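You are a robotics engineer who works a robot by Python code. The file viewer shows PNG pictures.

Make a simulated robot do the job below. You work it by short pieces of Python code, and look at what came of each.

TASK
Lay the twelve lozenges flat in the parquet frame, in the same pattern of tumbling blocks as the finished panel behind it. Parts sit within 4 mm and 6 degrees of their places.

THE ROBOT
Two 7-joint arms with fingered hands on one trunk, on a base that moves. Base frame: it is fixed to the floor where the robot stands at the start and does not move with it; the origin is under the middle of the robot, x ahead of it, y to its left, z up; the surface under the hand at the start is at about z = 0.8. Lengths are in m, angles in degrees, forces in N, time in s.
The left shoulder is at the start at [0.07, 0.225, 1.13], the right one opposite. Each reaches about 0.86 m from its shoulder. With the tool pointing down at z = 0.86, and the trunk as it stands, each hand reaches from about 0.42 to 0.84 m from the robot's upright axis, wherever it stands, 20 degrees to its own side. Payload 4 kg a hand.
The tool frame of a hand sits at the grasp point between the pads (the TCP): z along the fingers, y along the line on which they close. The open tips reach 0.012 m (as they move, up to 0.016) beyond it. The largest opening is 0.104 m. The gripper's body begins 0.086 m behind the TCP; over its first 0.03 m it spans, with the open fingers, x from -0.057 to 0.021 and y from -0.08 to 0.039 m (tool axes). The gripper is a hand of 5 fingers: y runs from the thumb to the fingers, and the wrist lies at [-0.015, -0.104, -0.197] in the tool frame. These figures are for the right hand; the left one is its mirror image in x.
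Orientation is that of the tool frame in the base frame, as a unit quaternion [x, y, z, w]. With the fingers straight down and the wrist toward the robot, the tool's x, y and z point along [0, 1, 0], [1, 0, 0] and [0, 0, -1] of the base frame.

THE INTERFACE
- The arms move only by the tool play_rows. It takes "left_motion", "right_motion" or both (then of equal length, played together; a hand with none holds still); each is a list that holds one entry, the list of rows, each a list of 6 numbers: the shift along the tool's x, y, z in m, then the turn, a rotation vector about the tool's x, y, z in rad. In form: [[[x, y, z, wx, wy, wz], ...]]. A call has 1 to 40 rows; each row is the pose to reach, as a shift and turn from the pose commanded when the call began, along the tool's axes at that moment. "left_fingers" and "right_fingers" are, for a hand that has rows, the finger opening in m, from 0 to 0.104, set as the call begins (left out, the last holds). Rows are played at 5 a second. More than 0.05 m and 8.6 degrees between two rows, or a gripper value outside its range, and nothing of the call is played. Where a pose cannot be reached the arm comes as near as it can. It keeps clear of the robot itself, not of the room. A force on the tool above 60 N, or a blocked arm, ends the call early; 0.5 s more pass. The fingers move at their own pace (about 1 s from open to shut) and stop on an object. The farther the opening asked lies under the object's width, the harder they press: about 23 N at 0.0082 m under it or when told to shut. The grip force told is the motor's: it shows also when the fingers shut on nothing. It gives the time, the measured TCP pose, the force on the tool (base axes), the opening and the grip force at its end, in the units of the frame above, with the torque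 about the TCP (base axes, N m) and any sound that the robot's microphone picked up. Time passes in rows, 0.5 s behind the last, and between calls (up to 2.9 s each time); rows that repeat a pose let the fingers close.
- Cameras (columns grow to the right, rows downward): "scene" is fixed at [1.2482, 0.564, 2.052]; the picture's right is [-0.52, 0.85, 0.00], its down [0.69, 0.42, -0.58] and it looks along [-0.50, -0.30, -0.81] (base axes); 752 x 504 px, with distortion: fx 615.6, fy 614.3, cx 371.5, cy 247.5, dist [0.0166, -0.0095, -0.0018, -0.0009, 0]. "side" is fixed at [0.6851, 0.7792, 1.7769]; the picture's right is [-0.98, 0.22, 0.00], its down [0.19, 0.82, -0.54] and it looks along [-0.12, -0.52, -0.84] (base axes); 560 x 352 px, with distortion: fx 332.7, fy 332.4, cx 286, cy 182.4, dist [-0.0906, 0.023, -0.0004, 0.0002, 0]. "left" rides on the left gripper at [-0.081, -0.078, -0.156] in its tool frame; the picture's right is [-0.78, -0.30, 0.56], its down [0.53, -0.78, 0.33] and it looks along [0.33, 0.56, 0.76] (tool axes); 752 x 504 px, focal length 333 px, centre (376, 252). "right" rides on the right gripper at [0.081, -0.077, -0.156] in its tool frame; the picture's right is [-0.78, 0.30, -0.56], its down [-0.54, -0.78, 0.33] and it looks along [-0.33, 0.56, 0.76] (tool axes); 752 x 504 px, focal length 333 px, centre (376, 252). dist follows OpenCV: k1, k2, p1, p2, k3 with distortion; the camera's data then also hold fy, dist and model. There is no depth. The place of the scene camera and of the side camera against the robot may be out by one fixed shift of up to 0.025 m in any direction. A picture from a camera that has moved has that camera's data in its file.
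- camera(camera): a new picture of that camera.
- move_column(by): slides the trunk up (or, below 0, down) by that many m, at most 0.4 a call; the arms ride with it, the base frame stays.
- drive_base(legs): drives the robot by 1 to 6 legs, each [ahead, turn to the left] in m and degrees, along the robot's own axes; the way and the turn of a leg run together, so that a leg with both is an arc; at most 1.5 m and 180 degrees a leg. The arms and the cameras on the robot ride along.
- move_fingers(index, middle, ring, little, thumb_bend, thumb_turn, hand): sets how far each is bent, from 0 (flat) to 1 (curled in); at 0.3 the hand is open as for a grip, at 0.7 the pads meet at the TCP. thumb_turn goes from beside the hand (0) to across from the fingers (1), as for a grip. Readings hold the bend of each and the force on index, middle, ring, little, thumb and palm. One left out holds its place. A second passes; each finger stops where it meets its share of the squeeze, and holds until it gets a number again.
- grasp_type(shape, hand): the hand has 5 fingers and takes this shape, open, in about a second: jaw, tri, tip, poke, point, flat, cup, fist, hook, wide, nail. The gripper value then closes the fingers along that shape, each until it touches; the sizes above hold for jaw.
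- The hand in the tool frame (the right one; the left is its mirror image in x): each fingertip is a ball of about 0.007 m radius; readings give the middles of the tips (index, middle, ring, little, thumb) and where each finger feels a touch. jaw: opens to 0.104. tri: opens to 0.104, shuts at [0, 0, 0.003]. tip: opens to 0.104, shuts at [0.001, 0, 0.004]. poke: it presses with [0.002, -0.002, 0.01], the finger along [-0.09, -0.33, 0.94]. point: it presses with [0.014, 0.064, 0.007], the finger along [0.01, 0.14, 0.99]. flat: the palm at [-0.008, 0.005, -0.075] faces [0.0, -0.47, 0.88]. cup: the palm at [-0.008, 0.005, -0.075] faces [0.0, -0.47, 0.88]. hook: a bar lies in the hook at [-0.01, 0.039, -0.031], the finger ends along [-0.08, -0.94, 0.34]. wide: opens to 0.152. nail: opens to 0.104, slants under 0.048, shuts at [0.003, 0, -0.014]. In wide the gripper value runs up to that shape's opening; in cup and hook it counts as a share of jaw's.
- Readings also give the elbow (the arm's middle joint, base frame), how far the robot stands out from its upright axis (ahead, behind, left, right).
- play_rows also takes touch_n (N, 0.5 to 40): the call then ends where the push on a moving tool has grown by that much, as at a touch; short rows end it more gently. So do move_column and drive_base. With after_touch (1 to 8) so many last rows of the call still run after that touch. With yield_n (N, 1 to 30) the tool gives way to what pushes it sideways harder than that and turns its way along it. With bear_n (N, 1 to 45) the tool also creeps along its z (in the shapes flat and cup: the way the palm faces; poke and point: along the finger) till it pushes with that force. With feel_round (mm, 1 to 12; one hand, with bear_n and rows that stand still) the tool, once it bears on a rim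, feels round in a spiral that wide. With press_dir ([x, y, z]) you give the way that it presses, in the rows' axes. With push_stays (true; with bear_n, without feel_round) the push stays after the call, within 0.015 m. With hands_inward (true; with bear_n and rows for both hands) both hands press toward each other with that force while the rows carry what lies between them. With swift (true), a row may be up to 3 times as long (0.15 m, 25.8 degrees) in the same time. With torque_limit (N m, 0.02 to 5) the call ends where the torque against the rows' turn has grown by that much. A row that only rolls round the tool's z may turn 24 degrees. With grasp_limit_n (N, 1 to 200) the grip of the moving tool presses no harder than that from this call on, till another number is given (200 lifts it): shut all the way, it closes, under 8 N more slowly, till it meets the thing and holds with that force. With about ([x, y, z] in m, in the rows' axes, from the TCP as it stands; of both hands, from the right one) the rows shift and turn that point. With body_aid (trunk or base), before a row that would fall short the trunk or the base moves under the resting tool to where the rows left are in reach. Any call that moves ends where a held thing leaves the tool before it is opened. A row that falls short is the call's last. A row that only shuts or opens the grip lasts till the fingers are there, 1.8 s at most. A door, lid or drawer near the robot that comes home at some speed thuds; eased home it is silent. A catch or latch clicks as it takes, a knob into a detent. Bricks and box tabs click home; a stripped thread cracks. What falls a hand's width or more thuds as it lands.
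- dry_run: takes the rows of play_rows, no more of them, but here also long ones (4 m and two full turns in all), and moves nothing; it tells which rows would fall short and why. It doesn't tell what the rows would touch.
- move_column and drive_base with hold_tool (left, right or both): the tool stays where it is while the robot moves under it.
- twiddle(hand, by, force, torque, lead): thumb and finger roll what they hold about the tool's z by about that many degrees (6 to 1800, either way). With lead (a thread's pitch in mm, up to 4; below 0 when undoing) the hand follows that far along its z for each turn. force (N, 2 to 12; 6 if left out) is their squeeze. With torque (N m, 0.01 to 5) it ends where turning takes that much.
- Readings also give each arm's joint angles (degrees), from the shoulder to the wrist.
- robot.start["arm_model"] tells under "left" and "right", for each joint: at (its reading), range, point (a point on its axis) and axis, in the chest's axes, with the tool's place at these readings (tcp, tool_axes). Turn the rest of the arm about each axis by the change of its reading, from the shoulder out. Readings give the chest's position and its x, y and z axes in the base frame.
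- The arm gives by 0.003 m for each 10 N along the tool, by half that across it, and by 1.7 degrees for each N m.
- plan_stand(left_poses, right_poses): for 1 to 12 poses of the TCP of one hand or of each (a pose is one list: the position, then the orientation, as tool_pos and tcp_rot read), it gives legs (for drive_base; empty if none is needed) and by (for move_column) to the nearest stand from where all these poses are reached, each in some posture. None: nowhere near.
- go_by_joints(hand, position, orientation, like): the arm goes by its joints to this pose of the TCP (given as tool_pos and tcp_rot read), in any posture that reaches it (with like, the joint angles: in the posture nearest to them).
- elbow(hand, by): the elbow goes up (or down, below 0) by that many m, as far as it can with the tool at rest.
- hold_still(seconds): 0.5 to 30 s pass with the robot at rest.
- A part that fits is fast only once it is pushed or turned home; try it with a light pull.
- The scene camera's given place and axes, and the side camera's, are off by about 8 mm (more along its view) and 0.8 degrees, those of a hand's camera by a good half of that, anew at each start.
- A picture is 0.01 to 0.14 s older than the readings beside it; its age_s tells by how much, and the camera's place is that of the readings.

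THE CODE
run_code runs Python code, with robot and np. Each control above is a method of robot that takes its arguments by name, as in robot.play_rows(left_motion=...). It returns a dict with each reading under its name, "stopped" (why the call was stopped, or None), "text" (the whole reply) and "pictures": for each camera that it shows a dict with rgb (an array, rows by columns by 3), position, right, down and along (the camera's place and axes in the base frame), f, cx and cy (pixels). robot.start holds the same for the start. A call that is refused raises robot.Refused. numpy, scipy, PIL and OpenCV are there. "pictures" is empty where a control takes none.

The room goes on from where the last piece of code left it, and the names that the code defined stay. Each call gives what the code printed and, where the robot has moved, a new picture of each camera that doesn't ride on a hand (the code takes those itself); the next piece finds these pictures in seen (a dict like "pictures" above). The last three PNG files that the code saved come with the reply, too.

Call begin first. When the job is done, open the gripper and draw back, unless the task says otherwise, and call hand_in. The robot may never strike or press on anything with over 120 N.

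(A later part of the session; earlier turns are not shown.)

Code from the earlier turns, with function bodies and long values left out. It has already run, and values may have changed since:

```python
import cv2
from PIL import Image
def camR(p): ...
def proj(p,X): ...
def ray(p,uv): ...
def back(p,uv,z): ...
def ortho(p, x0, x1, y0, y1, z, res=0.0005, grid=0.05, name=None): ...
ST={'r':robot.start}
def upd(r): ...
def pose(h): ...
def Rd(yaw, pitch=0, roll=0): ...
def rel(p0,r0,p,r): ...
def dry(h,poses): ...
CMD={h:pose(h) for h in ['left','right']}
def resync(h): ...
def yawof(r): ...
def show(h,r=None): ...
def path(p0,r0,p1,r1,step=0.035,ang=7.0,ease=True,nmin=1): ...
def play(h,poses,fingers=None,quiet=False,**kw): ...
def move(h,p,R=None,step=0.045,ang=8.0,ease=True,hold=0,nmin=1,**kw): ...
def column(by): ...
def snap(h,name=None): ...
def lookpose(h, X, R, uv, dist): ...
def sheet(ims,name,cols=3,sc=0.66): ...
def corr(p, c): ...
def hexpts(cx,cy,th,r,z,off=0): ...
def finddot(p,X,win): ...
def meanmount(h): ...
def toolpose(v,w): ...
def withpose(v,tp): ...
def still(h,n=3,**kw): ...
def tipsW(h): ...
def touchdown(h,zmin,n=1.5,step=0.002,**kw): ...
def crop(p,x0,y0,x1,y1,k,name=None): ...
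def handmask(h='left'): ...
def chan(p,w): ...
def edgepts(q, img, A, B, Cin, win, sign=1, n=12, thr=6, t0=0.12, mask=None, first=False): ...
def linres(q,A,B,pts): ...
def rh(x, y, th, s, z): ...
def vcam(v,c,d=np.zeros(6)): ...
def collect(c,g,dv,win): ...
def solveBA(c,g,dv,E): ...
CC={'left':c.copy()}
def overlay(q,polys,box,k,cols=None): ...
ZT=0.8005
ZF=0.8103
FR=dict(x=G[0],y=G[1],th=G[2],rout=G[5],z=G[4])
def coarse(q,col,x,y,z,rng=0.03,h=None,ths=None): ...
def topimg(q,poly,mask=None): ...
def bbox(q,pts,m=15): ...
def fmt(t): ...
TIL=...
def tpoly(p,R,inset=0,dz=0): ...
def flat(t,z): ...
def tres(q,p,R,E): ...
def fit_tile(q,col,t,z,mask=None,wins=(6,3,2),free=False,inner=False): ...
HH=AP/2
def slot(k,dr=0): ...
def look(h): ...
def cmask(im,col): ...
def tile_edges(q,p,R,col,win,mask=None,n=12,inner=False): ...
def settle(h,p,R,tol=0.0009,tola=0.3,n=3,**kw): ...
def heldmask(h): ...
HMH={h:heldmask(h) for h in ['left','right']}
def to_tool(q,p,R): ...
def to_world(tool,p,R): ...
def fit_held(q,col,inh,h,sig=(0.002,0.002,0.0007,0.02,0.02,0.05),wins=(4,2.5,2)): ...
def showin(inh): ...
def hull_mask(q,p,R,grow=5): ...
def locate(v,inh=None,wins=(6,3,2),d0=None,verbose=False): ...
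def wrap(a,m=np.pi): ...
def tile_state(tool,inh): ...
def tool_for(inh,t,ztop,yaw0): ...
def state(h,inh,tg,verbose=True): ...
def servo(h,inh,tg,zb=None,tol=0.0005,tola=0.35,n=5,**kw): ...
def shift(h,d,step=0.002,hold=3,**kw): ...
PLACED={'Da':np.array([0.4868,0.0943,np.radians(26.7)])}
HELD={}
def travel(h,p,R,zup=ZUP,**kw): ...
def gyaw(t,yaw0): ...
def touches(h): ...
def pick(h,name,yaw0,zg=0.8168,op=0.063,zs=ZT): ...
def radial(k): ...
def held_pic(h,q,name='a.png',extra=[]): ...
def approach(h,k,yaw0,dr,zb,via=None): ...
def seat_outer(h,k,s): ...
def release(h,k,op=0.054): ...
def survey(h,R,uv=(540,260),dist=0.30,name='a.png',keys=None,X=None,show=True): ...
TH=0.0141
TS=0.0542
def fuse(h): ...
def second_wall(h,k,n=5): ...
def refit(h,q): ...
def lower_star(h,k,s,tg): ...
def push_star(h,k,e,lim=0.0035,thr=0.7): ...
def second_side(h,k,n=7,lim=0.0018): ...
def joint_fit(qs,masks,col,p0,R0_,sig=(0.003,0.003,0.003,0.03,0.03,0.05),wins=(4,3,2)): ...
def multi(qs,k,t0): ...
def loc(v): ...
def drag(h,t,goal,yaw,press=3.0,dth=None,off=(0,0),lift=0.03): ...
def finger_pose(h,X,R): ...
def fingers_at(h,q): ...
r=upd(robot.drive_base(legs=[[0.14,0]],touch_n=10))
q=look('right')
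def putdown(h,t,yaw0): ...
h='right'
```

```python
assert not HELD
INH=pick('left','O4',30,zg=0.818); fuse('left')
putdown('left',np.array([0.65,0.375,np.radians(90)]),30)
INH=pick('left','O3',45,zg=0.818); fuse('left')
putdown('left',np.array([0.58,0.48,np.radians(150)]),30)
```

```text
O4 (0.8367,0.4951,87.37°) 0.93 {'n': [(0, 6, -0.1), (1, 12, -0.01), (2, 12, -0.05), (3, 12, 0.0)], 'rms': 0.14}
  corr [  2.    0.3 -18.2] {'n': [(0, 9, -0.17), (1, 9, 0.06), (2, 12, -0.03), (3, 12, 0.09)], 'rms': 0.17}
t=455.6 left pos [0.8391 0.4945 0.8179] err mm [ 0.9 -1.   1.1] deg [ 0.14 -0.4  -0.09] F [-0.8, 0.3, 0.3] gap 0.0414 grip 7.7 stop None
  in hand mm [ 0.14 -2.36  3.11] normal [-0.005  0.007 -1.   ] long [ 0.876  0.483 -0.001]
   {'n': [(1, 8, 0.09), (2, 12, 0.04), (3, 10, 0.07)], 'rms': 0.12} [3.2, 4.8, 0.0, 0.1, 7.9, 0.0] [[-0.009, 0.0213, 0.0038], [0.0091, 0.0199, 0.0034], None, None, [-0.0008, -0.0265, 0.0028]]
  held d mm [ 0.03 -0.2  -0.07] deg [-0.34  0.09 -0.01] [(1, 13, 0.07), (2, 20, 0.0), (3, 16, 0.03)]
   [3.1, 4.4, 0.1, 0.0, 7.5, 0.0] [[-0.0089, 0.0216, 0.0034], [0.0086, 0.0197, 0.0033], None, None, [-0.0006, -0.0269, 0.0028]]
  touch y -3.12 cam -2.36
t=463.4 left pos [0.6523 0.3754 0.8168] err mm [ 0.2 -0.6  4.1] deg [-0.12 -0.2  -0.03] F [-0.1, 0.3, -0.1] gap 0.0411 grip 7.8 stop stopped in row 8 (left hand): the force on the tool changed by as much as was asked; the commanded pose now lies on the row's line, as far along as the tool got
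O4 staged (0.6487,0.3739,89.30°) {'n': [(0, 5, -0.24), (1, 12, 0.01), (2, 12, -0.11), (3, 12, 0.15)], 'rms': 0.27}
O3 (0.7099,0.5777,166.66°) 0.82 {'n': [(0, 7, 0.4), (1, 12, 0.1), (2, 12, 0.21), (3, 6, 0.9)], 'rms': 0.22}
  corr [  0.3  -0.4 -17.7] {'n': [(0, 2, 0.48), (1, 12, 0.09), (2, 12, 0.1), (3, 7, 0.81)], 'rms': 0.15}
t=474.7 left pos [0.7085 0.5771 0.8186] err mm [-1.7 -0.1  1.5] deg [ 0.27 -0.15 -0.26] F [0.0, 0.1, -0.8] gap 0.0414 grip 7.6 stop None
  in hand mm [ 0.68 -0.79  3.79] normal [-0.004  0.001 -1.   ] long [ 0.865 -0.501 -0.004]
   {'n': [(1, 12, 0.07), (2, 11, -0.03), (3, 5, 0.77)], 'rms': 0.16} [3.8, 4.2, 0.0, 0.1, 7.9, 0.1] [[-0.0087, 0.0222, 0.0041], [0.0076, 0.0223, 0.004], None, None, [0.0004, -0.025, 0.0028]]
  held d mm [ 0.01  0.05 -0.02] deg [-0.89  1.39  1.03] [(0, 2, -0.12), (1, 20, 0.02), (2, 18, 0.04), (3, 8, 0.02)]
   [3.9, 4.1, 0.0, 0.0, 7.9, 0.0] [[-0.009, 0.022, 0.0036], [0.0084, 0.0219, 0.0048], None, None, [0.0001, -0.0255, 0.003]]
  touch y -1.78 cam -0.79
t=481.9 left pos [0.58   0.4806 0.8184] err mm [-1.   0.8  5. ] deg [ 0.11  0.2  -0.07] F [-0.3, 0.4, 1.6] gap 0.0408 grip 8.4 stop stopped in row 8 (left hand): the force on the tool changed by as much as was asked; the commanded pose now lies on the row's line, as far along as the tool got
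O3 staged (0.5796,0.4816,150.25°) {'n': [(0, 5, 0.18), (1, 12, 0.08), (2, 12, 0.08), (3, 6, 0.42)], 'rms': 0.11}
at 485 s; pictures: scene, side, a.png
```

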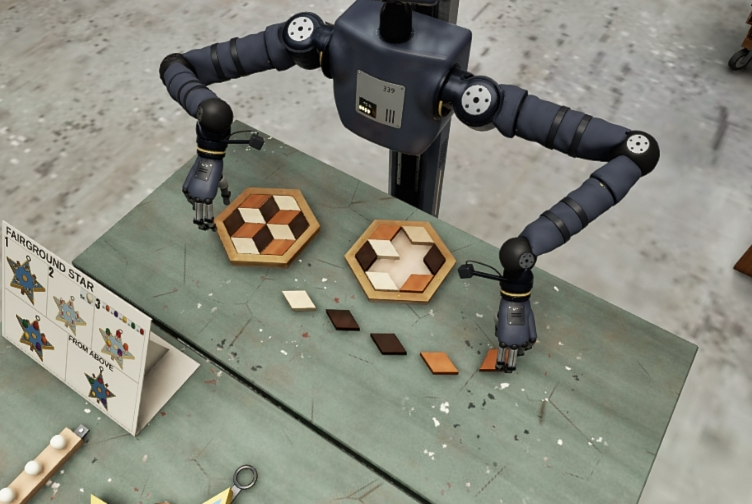

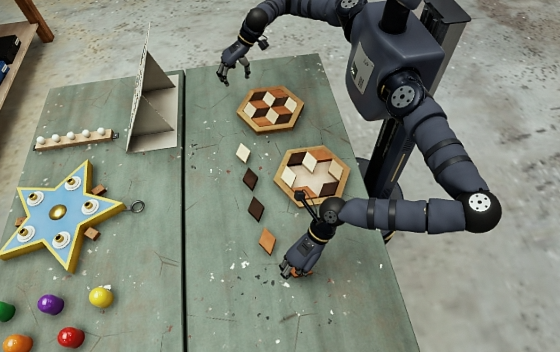

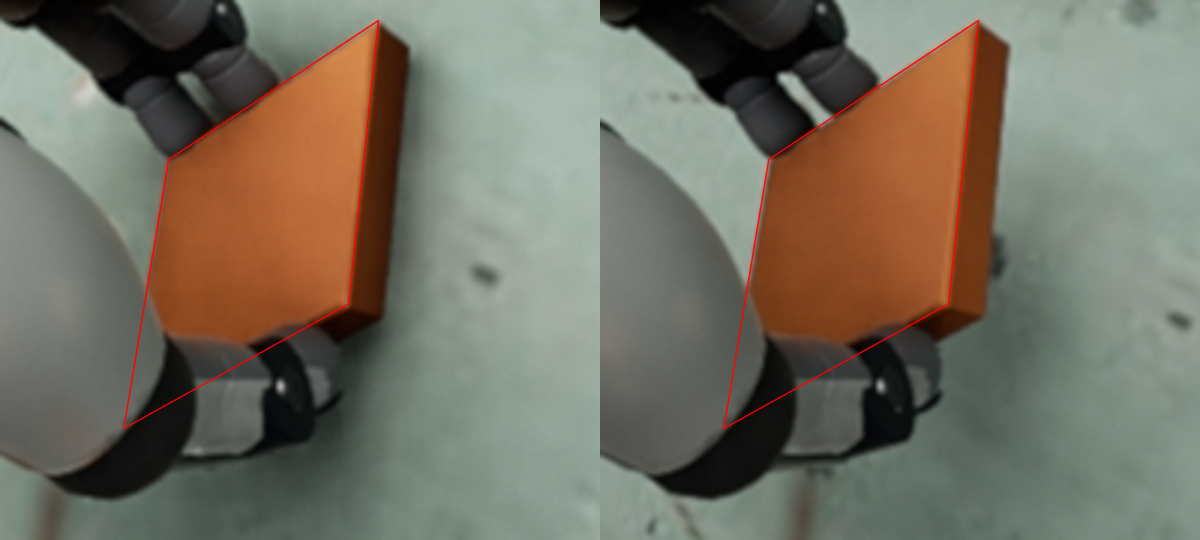

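```python
travel('left',(0.64,0.40,0.92),Rd(10),quiet=True)
column(0.08)
r=upd(robot.drive_base(legs=[[-0.14,0]],touch_n=15)); print(r['stopped'],r['robot x, y, heading'])
for hh in CMD: resync(hh)
R=Rd(0,20,0); p=lookpose('left',[FR['x'],FR['y'],0.82],R,(540,260),0.30)
travel('left',p,R,quiet=True)
v=snap('left'); q=locate(v,wins=(10,6,3,2),verbose=True)
Image.fromarray(overlay(vcam(v,CC['left']),[hexpts(FR['x'],FR['y'],FR['th'],FR['rout'],FR['z'])],(300,30,752,504),2)).save('b.png')
ortho(q,FR['x']-0.125,FR['x']+0.125,FR['y']-0.125,FR['y']+0.125,ZF+TH,res=0.00022,grid=0,name='a.png');
```

```text
t=488.3 left pos [0.641  0.3969 0.9975] err mm [ 1.  -3.1 -2.5] deg [-0.   -0.    0.14] F [-0.6, 0.0, -0.2] gap 0.0632 grip 0.0 stop None
t=488.3 right pos [ 0.6437 -0.2005  1.0492] err mm [ 3.7 -0.5 -0.8] deg [0.38 0.28 0.55] F [0.2, -0.4, 0.8] gap 0.0631 grip 0.0 stop None
[0.1433, 0.0001, 1.2272]
None [0.004, 0.0022, 0.0]
  loc [-0.76  0.44 -0.32] [0.05 0.   0.06] [(0, 22, 0.03), (1, 23, 0.02), (2, 24, -0.03), (3, 21, 0.02), (4, 21, -0.0), (5, 24, -0.0)]
at 493 s; pictures: scene, side, b.png, a.png
```

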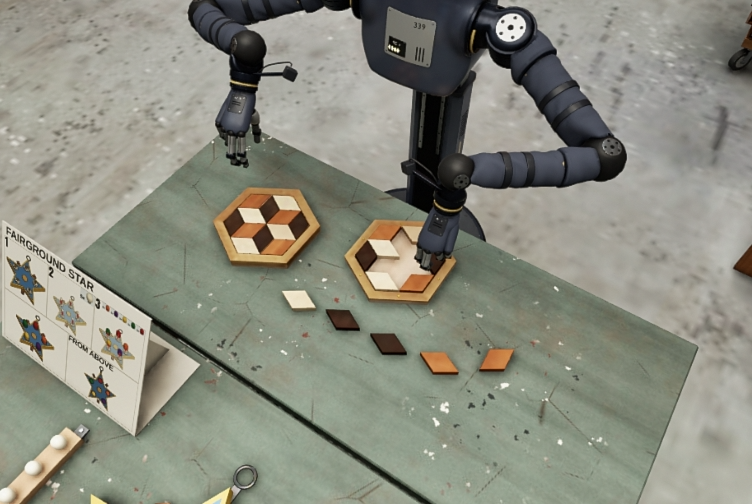

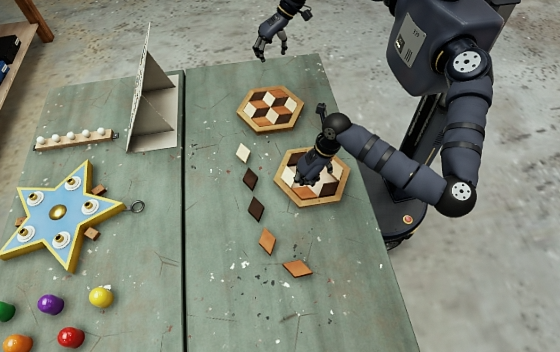

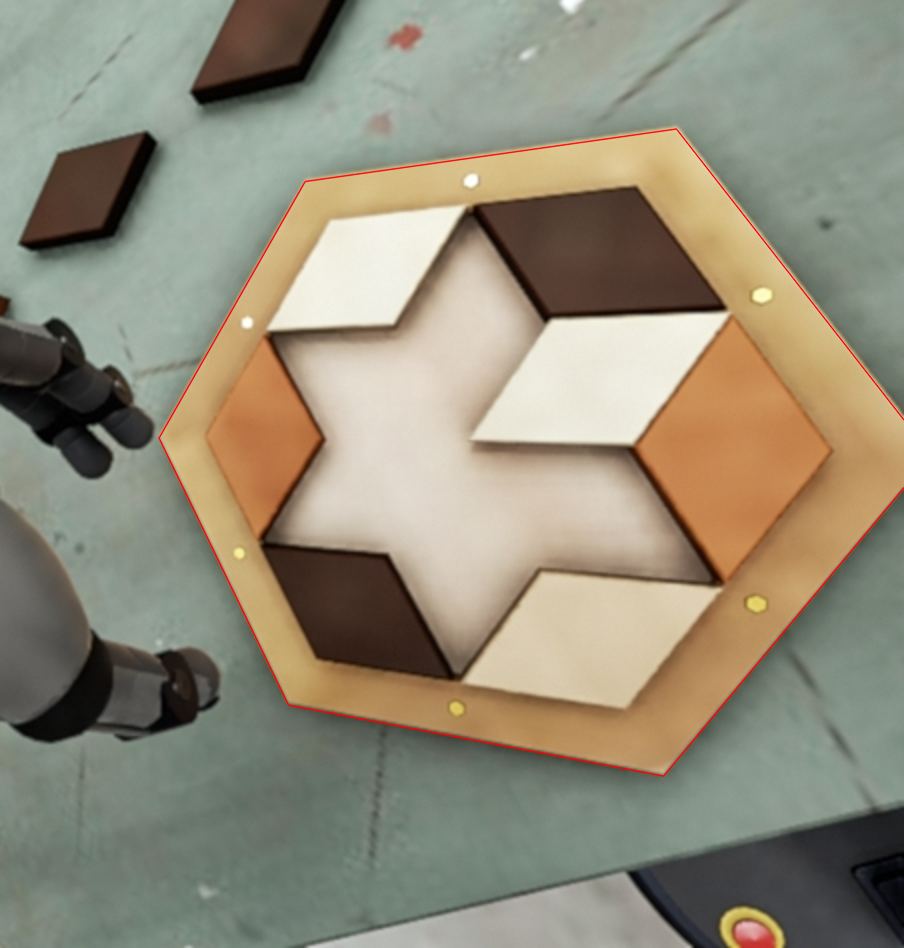

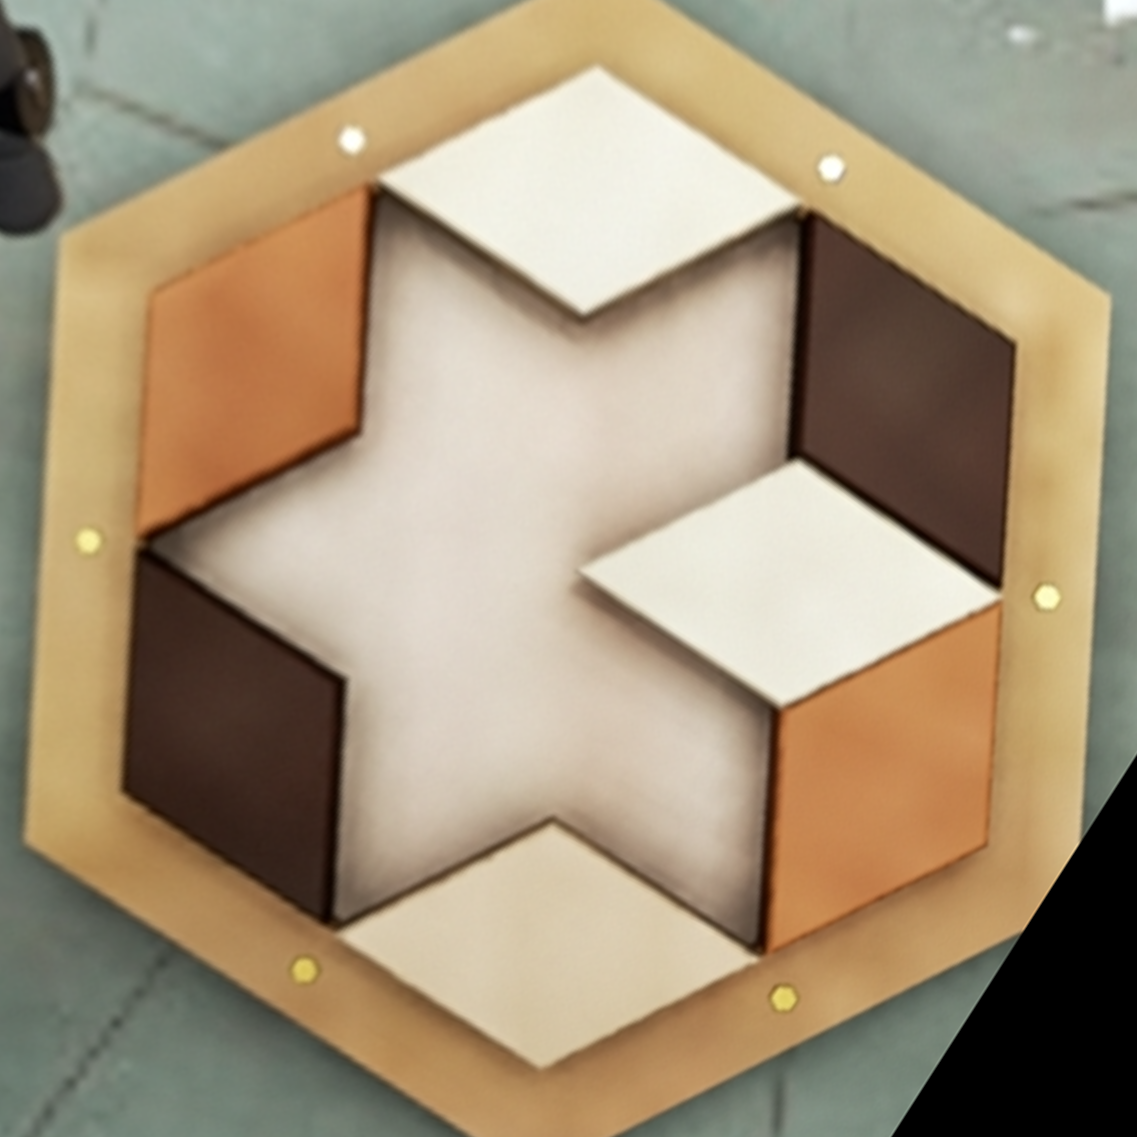

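```python
h='left'
INH=pick(h,'D4',30,zg=0.8185); fuse(h)
q,s,e=approach(h,'Dd',-33,-0.0005,0.022)
travel('right',(0.52,-0.03,0.89),Rd(80),quiet=True)
def stereo(h,k,sig=(0.003,0.003,0.003,0.02,0.02,0.05),update=True):
    o='right' if h=='left' else 'left'; inh=HELD[h]['inh']
    q1=locate(snap(h),inh,verbose=True); v2=snap(o); q2=locate(v2,verbose=True)
    pw=to_world(q1['tool'],*inh)
    # mask the holding fingertips in the other view
    m2=HMH[o].copy()
    for ft in np.array(ST['r'][h+'_fingertips'])[[0,1,4]]:
        for dz in (0,-0.01,-0.02):
            X=q1['tool'][0]+q1['tool'][1].apply(ft+[0,np.sign(ft[1])*abs(dz)*0.4,dz])
            if np.linalg.norm(X-q2['position'])<np.linalg.norm(pw[0]-q2['position'])+0.005:
                u=proj(q2,X); cv2.circle(m2,(int(u[0]),int(u[1])),int(0.0095*333/np.linalg.norm(X-q2['position']))+2,1,-1)
    pj=joint_fit([q1,q2],[HMH[h],m2],HELD[h]['col'],*pw,sig=sig)
    new=to_tool(q1,*pj); showin(new); fuse(h)
    if update: HELD[h]['inh']=new
    pol=[tpoly(*pj),tpoly(*pj,0,-TH),rh(*slot(k),TS,ZF+TH)]; cols=[(255,0,0),(0,0,255),(0,200,0)]
    Image.fromarray(overlay(q1,pol,bbox(q1,np.vstack(pol),25),5,cols)).save('b.png')
    Image.fromarray(overlay(q2,pol,bbox(q2,np.vstack(pol),25),7,cols)).save('c.png')
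    return new
INH=stereo(h,'Dd')
```

```text
D4 (0.6631,0.1358,88.28°) 0.87 {'n': [(0, 7, 0.6), (1, 11, 0.23), (2, 12, 0.11), (3, 12, 0.19)], 'rms': 0.19}
  corr [ -0.2  -0.1 -17.7] {'n': [(0, 8, 0.43), (1, 9, 0.37), (2, 12, 0.15), (3, 12, 0.28)], 'rms': 0.31}
t=501.9 left pos [0.6614 0.134  0.8176] err mm [-0.8 -2.  -1.4] deg [-0.01 -0.01 -0.07] F [0.1, 0.3, 0.0] gap 0.0419 grip 8.4 stop None
  in hand mm [-0.36 -1.73  3.17] normal [-0. -0. -1.] long [ 0.87   0.493 -0.   ]
   {'n': [(1, 8, 0.03), (2, 12, -0.03), (3, 9, 0.68)], 'rms': 0.13} [3.8, 4.1, 0.0, 0.0, 7.8, 0.1] [[-0.0089, 0.0222, 0.004], [0.0089, 0.0222, 0.0037], None, None, [-0.0002, -0.025, 0.0029]]
  held d mm [-0.1   0.18 -0.03] deg [-0.61 -0.75  0.04] [(0, 2, -0.05), (1, 14, 0.04), (2, 20, 0.01), (3, 15, -0.24)]
   [3.9, 3.9, 0.1, 0.1, 7.8, 0.0] [[-0.0086, 0.0224, 0.0036], [0.0093, 0.0219, 0.004], None, None, [0.0004, -0.0248, 0.0034]]
  touch y -1.32 cam -1.73
  tile err mm [ 0.08 -0.23] 0.20° bottom over floor 33.4 F [0.12, -0.21, -0.91] [3.8, 4.0, 0.0, 0.1, 7.7, 0.1]
  tile err mm [-0.17 -0.48] -0.31° bottom over floor 23.3 F [0.12, 0.21, -0.25] [3.8, 3.9, 0.0, 0.1, 7.8, 0.0]
  held d mm [ 0.15  0.06 -0.37] deg [-0.14  0.56  0.25] [(0, 2, -0.12), (1, 14, 0.0), (2, 20, -0.02), (3, 15, -0.06)]
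  loc [-0.86 -0.06  0.58] [ 0.05 -0.07  0.12] [(1, 18, -0.03), (2, 9, 0.02), (3, 24, -0.02), (4, 24, -0.0), (5, 7, -0.05)]
  loc [0.13 0.16 0.47] [ 0.11  0.03 -0.01] [(0, 23, 0.04), (1, 16, -0.05), (3, 23, 0.01), (4, 24, 0.01), (5, 21, -0.03)]
d mm [-0.44  0.15  0.38] deg [0.66 0.49 0.29]
[(1, 14, -0.08, 0.15), (2, 20, -0.07, 0.29), (3, 15, -0.07, 0.54)]
[(0, 6, -0.06, 0.67), (1, 20, 0.11, 0.36), (2, 20, 0.2, 0.31)]
  in hand mm [-0.49 -2.18  2.79] normal [-0.005  0.013 -1.   ] long [0.873 0.489 0.002]
  touch y -1.68 cam -1.73
at 514 s; pictures: scene, side, a.png, b.png, c.png
```

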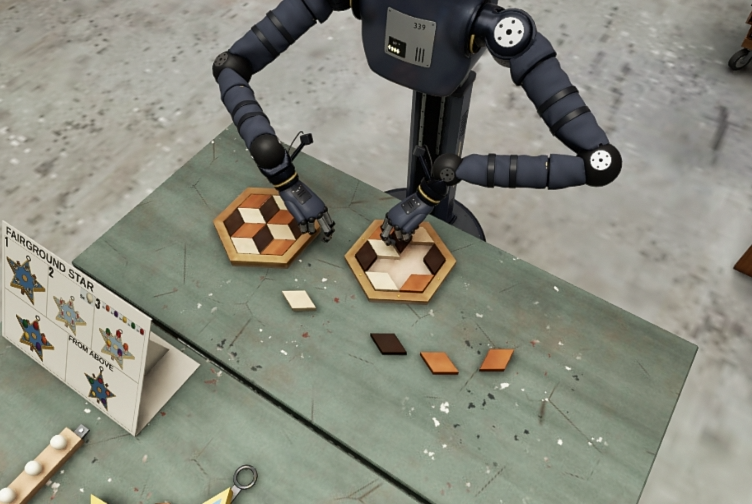

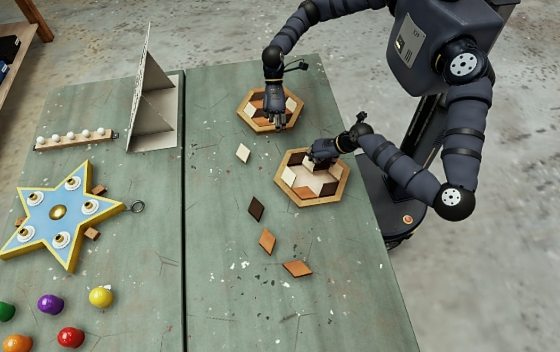

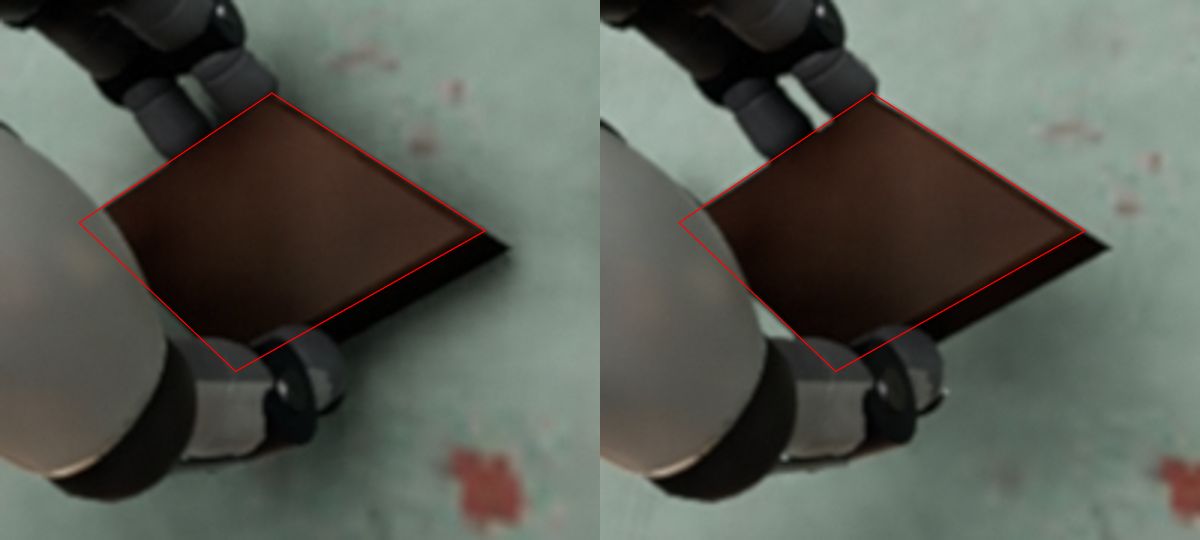

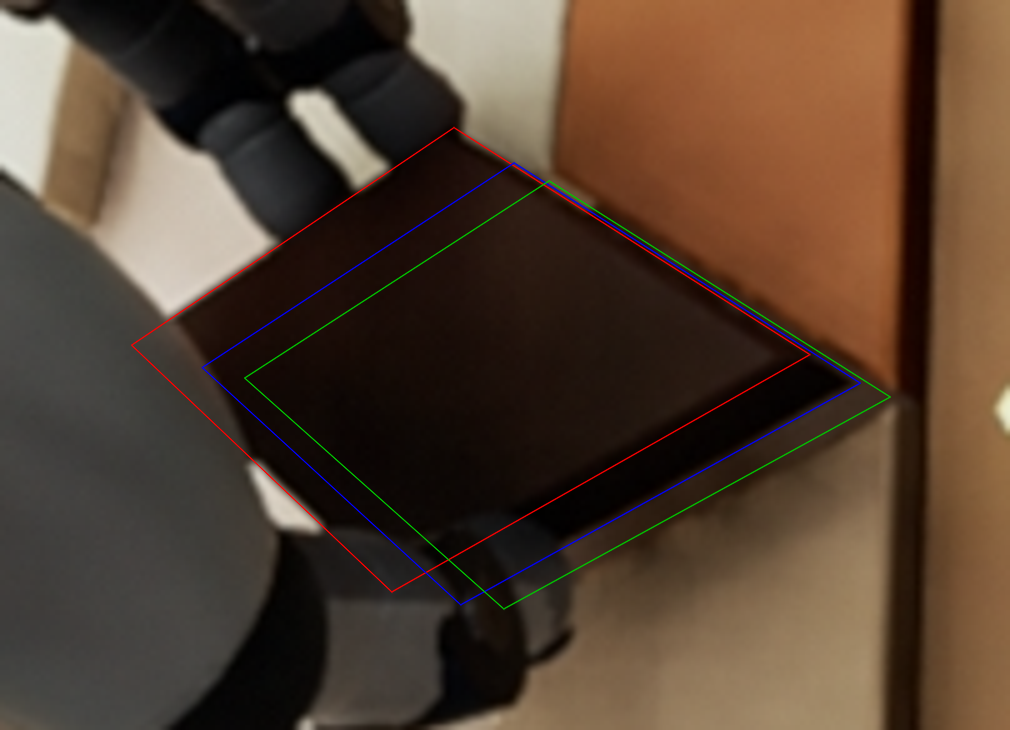

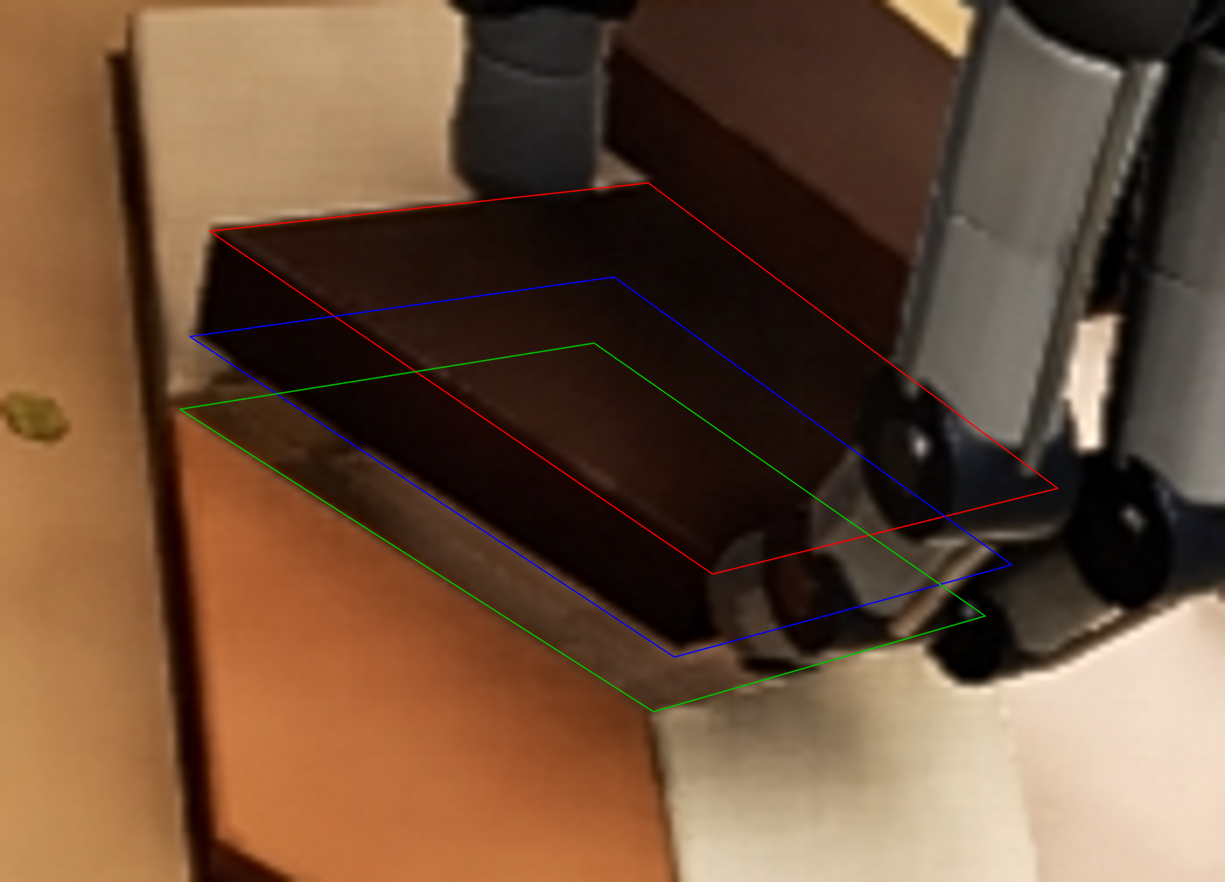

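```python
NB={'Dd':['Ob','Lb','Ld','Od'],'Od':['Lb','Db','Dd','Lc'],'Lc':['Db','Oa','Od','Dc'],'Dc':['Oa','La','Lc','Oc'],'Oc':['La','Da','Dc','Ld'],'Ld':['Da','Ob','Oc','Dd']}
def target(k,free=0.0006):
    tg=slot(k); d=radial(k); a=np.arctan2(d[1],d[0]); N=[np.array([np.cos(a+s_),np.sin(a+s_)]) for s_ in (np.pi/3,-np.pi/3)]; w=[]
    for n in N:
        outer=max(NB[k][:2],key=lambda j:(slot(j)[:2]-tg[:2])@n); inner=min(NB[k][2:],key=lambda j:(slot(j)[:2]-tg[:2])@n)
        o=(PLACED[outer][:2]-slot(outer)[:2])@n
        if inner in PLACED:
            i=(PLACED[inner][:2]-slot(inner)[:2])@n; w.append((o+i)/2); print(' ',outer,inner,'play mm',round((o-i+2*(HH-0.0472))*1000,2))
        else: w.append(o-free); print(' ',outer,'free')
    off=np.linalg.solve(np.array(N),w)
    if off@d>0.0001: off-=d*(off@d-0.0001)
    print('  target offset',(off*1000).round(2),'radial',round(off@d*1000,2)); return np.r_[tg[:2]+off,tg[2]]
def insert(h,k,tg):
    inh=HELD[h]['inh']
    q,s,e=servo(h,inh,tg,zb=0.0175,tol=0.0004,tola=0.3,n=7)
    r=shift(h,np.array([0,0,-0.0045]),step=0.001,hold=3,touch_n=2.0,quiet=True)
    q,s,e=state(h,inh,tg)
    if not r['stopped']:
        r=shift(h,np.r_[-e[:2]*0.6,-0.008],step=0.001,hold=0,touch_n=2.0,quiet=True)
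    still(h,4,quiet=True); q,s,e=state(h,inh,tg)
    return q,s,e
PLACED['Ld']=slot('Ld')+[-0.0005,-0.001,0]
for k,o_ in dict(Da=(.35,-.3),Db=(0,.4),Oa=(.2,.45),Ob=(-.25,-.35),La=(.4,.1),Lb=(-.45,.1)).items(): PLACED[k]=slot(k)+np.r_[np.array(o_)/1000,0]
tg=target('Dd')
q,s,e=insert(h,'Dd',tg)
stereo(h,'Dd',update=False);
```

```text
Ob free
  Lb Ld play mm 1.91
  target offset [-0.02  0.24] radial -0.09
  tile err mm [-0.13 -0.17] 0.01° bottom over floor 23.7 F [-0.06, 0.01, -0.37] [3.5, 4.1, 0.1, 0.0, 7.6, 0.0]
  tile err mm [-1.56  0.21] 0.01° bottom over floor 17.3 F [0.25, -0.07, -0.17] [3.6, 4.1, 0.0, 0.0, 7.7, 0.0]
  tile err mm [ 0.9  -0.15] -0.00° bottom over floor 17.0 F [0.28, -0.35, -0.63] [3.6, 4.1, 0.0, 0.0, 7.5, 0.0]
  tile err mm [ 0.99 -0.13] -0.01° bottom over floor 17.7 F [-0.03, 0.16, -0.58] [3.5, 4.1, 0.1, 0.1, 7.6, 0.0]
  tile err mm [-0.23  0.36] -0.00° bottom over floor 17.5 F [-0.21, -0.23, -0.4] [3.5, 4.0, 0.1, 0.0, 7.6, 0.0]
  tile err mm [-0.23  0.29] -0.01° bottom over floor 17.5 F [0.04, -0.07, 0.25] [3.4, 4.1, 0.0, 0.0, 7.6, 0.0]
  tile err mm [ 0.19 -0.36] 0.03° bottom over floor 12.9 F [-0.14, -0.07, -0.15] [3.8, 3.8, 0.1, 0.0, 7.6, 0.0]
t=520.9 left pos [0.4091 0.1466 0.8366] err mm [ 0.5 -0.3  4.2] deg [-0.21  0.15 -0.24] F [-0.3, -0.5, 0.7] gap 0.0415 grip 7.7 stop stopped in row 6 (left hand): the force on the tool changed by as much as was asked; the commanded pose now lies on the row's line, as far along as the tool got
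  tile err mm [-0.31 -0.39] -0.02° bottom over floor 10.0 F [-0.07, -0.05, 0.62] [3.6, 4.4, 0.1, 0.0, 7.7, 0.1]
  loc [-0.64  0.05  1.15] [ 0.09 -0.02  0.11] [(1, 16, -0.05), (2, 7, 0.03), (3, 24, -0.0), (4, 24, -0.0), (5, 8, 0.03)]
  loc [0.22 0.08 0.43] [ 0.13  0.05 -0.03] [(0, 23, 0.03), (1, 13, -0.03), (3, 23, 0.03), (4, 24, 0.02), (5, 22, -0.02)]
d mm [0.17 0.16 0.28] deg [-0.31  0.36 -0.78]
[(0, 2, -0.24, 0.03), (1, 13, 0.02, 0.14), (2, 20, -0.07, 0.17), (3, 15, 0.09, 0.43)]
[(0, 15, 0.03, 0.63), (1, 20, 0.13, 0.37), (2, 20, 0.19, 0.28)]
  in hand mm [-0.26 -2.13  2.52] normal [ 0.003  0.015 -1.   ] long [0.866 0.5   0.01 ]
  touch y -2.03 cam -2.18
at 522 s; pictures: scene, side, b.png, c.png
```

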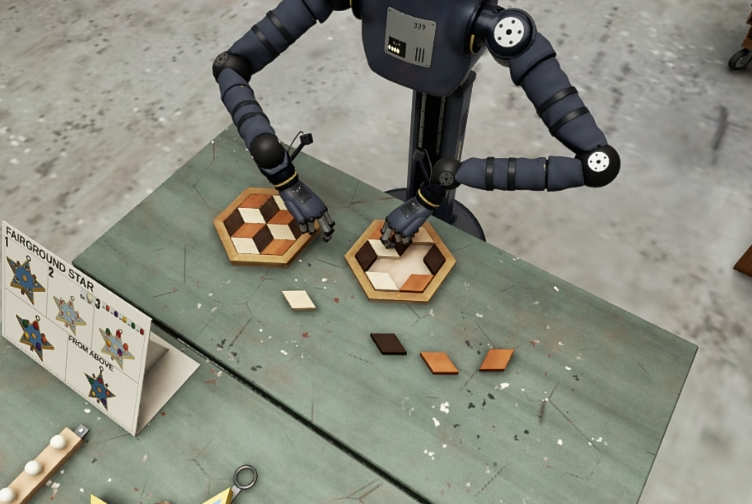

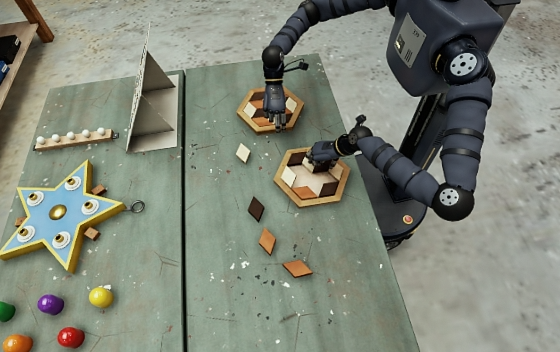

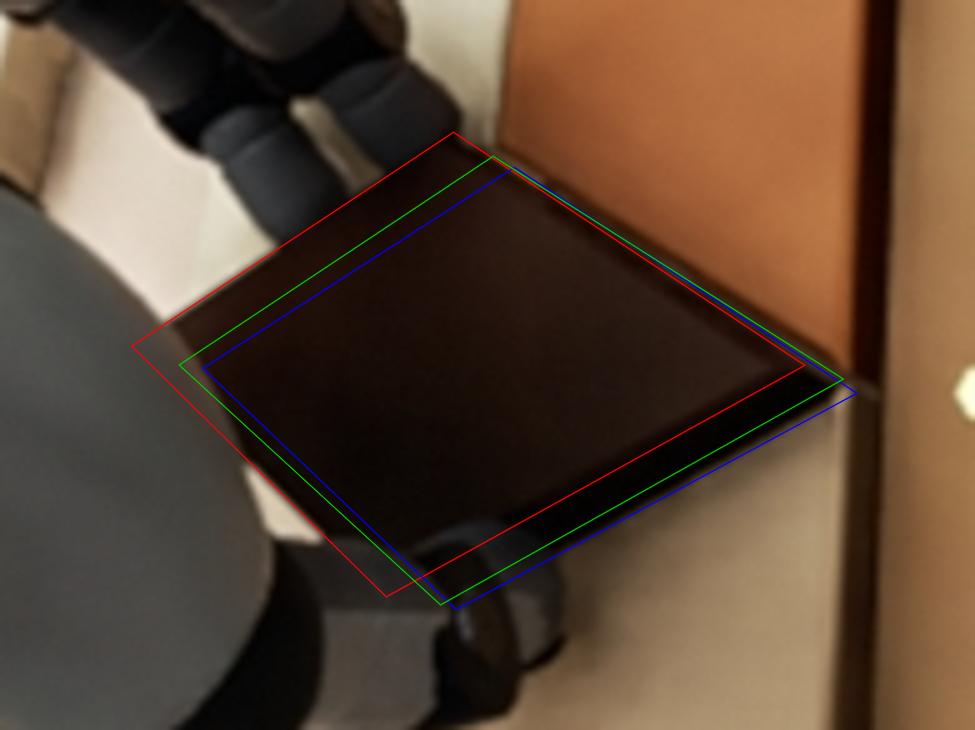

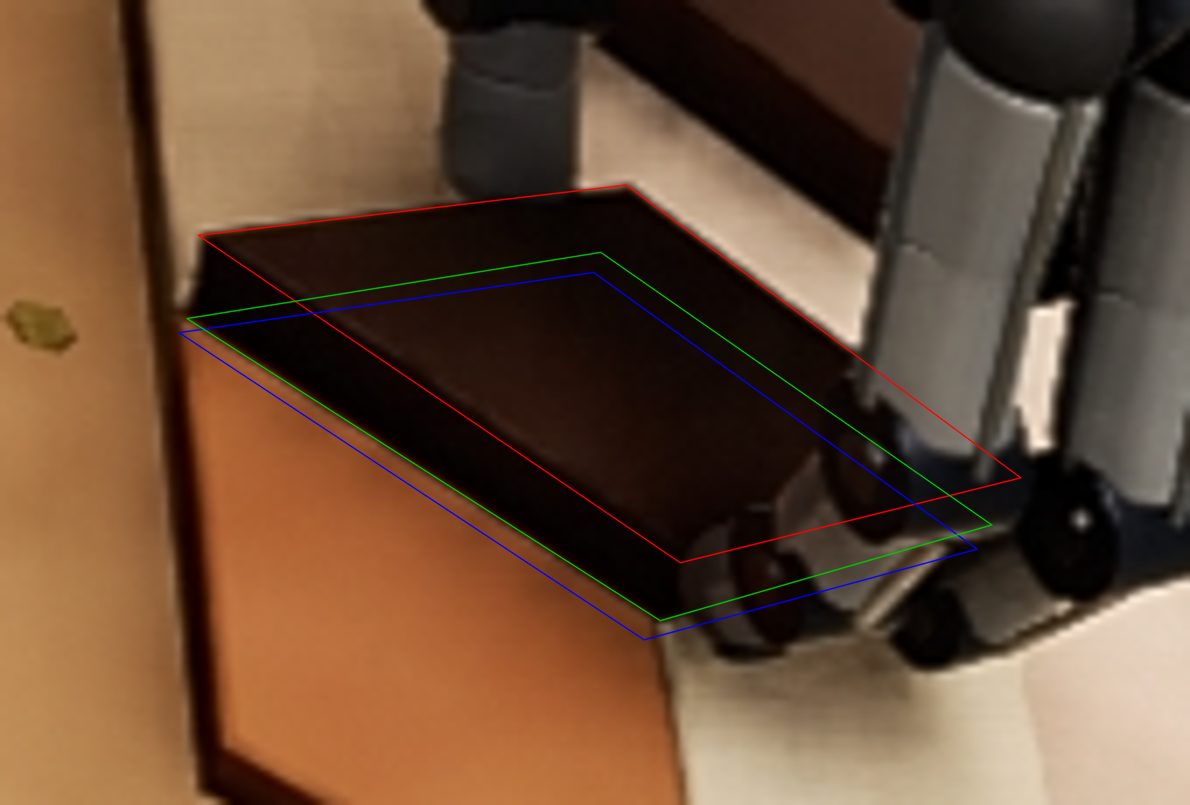

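```python
def letgo(h,k):
    shift(h,np.array([0,0,0.0007]),hold=1,quiet=True)
    still(h,3,fingers=0.052,quiet=True)
    shift(h,np.array([0,0,0.035]),step=0.007,hold=2,quiet=True)
    HELD.pop(h,None); o='right' if h=='left' else 'left'
    q1=locate(snap(h)); q2=locate(snap(o)); tg=slot(k)
    pol=[rh(*tg,TS,ZF+TH)]
    Image.fromarray(overlay(q1,pol,bbox(q1,pol[0],45),4)).save('b.png')
    Image.fromarray(overlay(q2,pol,bbox(q2,pol[0],35),6)).save('c.png')
    PLACED[k]=tg
letgo(h,'Dd')
travel('right',(0.50,-0.14,0.95),Rd(60),quiet=True)
q,o=survey('left',Rd(0,20,0))
```

```text
loc [-0.9   1.13  1.08] [0.03 0.01 0.02] [(0, 23, 0.04), (1, 23, 0.02), (2, 24, -0.06), (3, 21, 0.01), (4, 21, 0.02), (5, 24, -0.11)]
Da off mm [ 0.32 -0.19] 0.09 {'n': [(0, 12, 0.03), (1, 12, -0.08), (2, 12, 0.03), (3, 12, -0.07)], 'rms': 0.05}
Lb off mm [-0.32  0.04] 0.12 {'n': [(0, 12, -0.03), (1, 12, -0.07), (2, 12, -0.04), (3, 12, -0.03)], 'rms': 0.08}
Db off mm [0.09 0.21] -0.08 {'n': [(0, 12, -0.09), (1, 12, -0.11), (2, 12, -0.09), (3, 12, -0.1)], 'rms': 0.09}
Oa off mm [0.98 0.5 ] 0.81 {'n': [(0, 12, 0.28), (1, 12, 0.35), (2, 12, 0.13), (3, 12, 0.0)], 'rms': 0.26}
Ob off mm [ 0.46 -0.25] 0.89 {'n': [(0, 3, -1.95), (1, 12, -0.6), (2, 12, -0.13), (3, 12, -0.44)], 'rms': 0.4}
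La off mm [ 0.52 -0.05] -0.01 {'n': [(0, 12, 0.13), (1, 12, 0.21), (2, 12, 0.1), (3, 12, 0.18)], 'rms': 0.13}
Ld off mm [-0.34 -0.99] -0.14 {'n': [(0, 12, 0.28), (1, 12, 0.03), (2, 12, 0.21), (3, 12, 0.06)], 'rms': 0.18}
Dd off mm [-0.19 -1.34] 0.12 {'n': [(0, 12, 0.36), (1, 12, 1.33), (2, 12, 0.29), (3, 12, 0.17)], 'rms': 0.35}
at 530 s; pictures: scene, side, b.png, c.png, a.png
```

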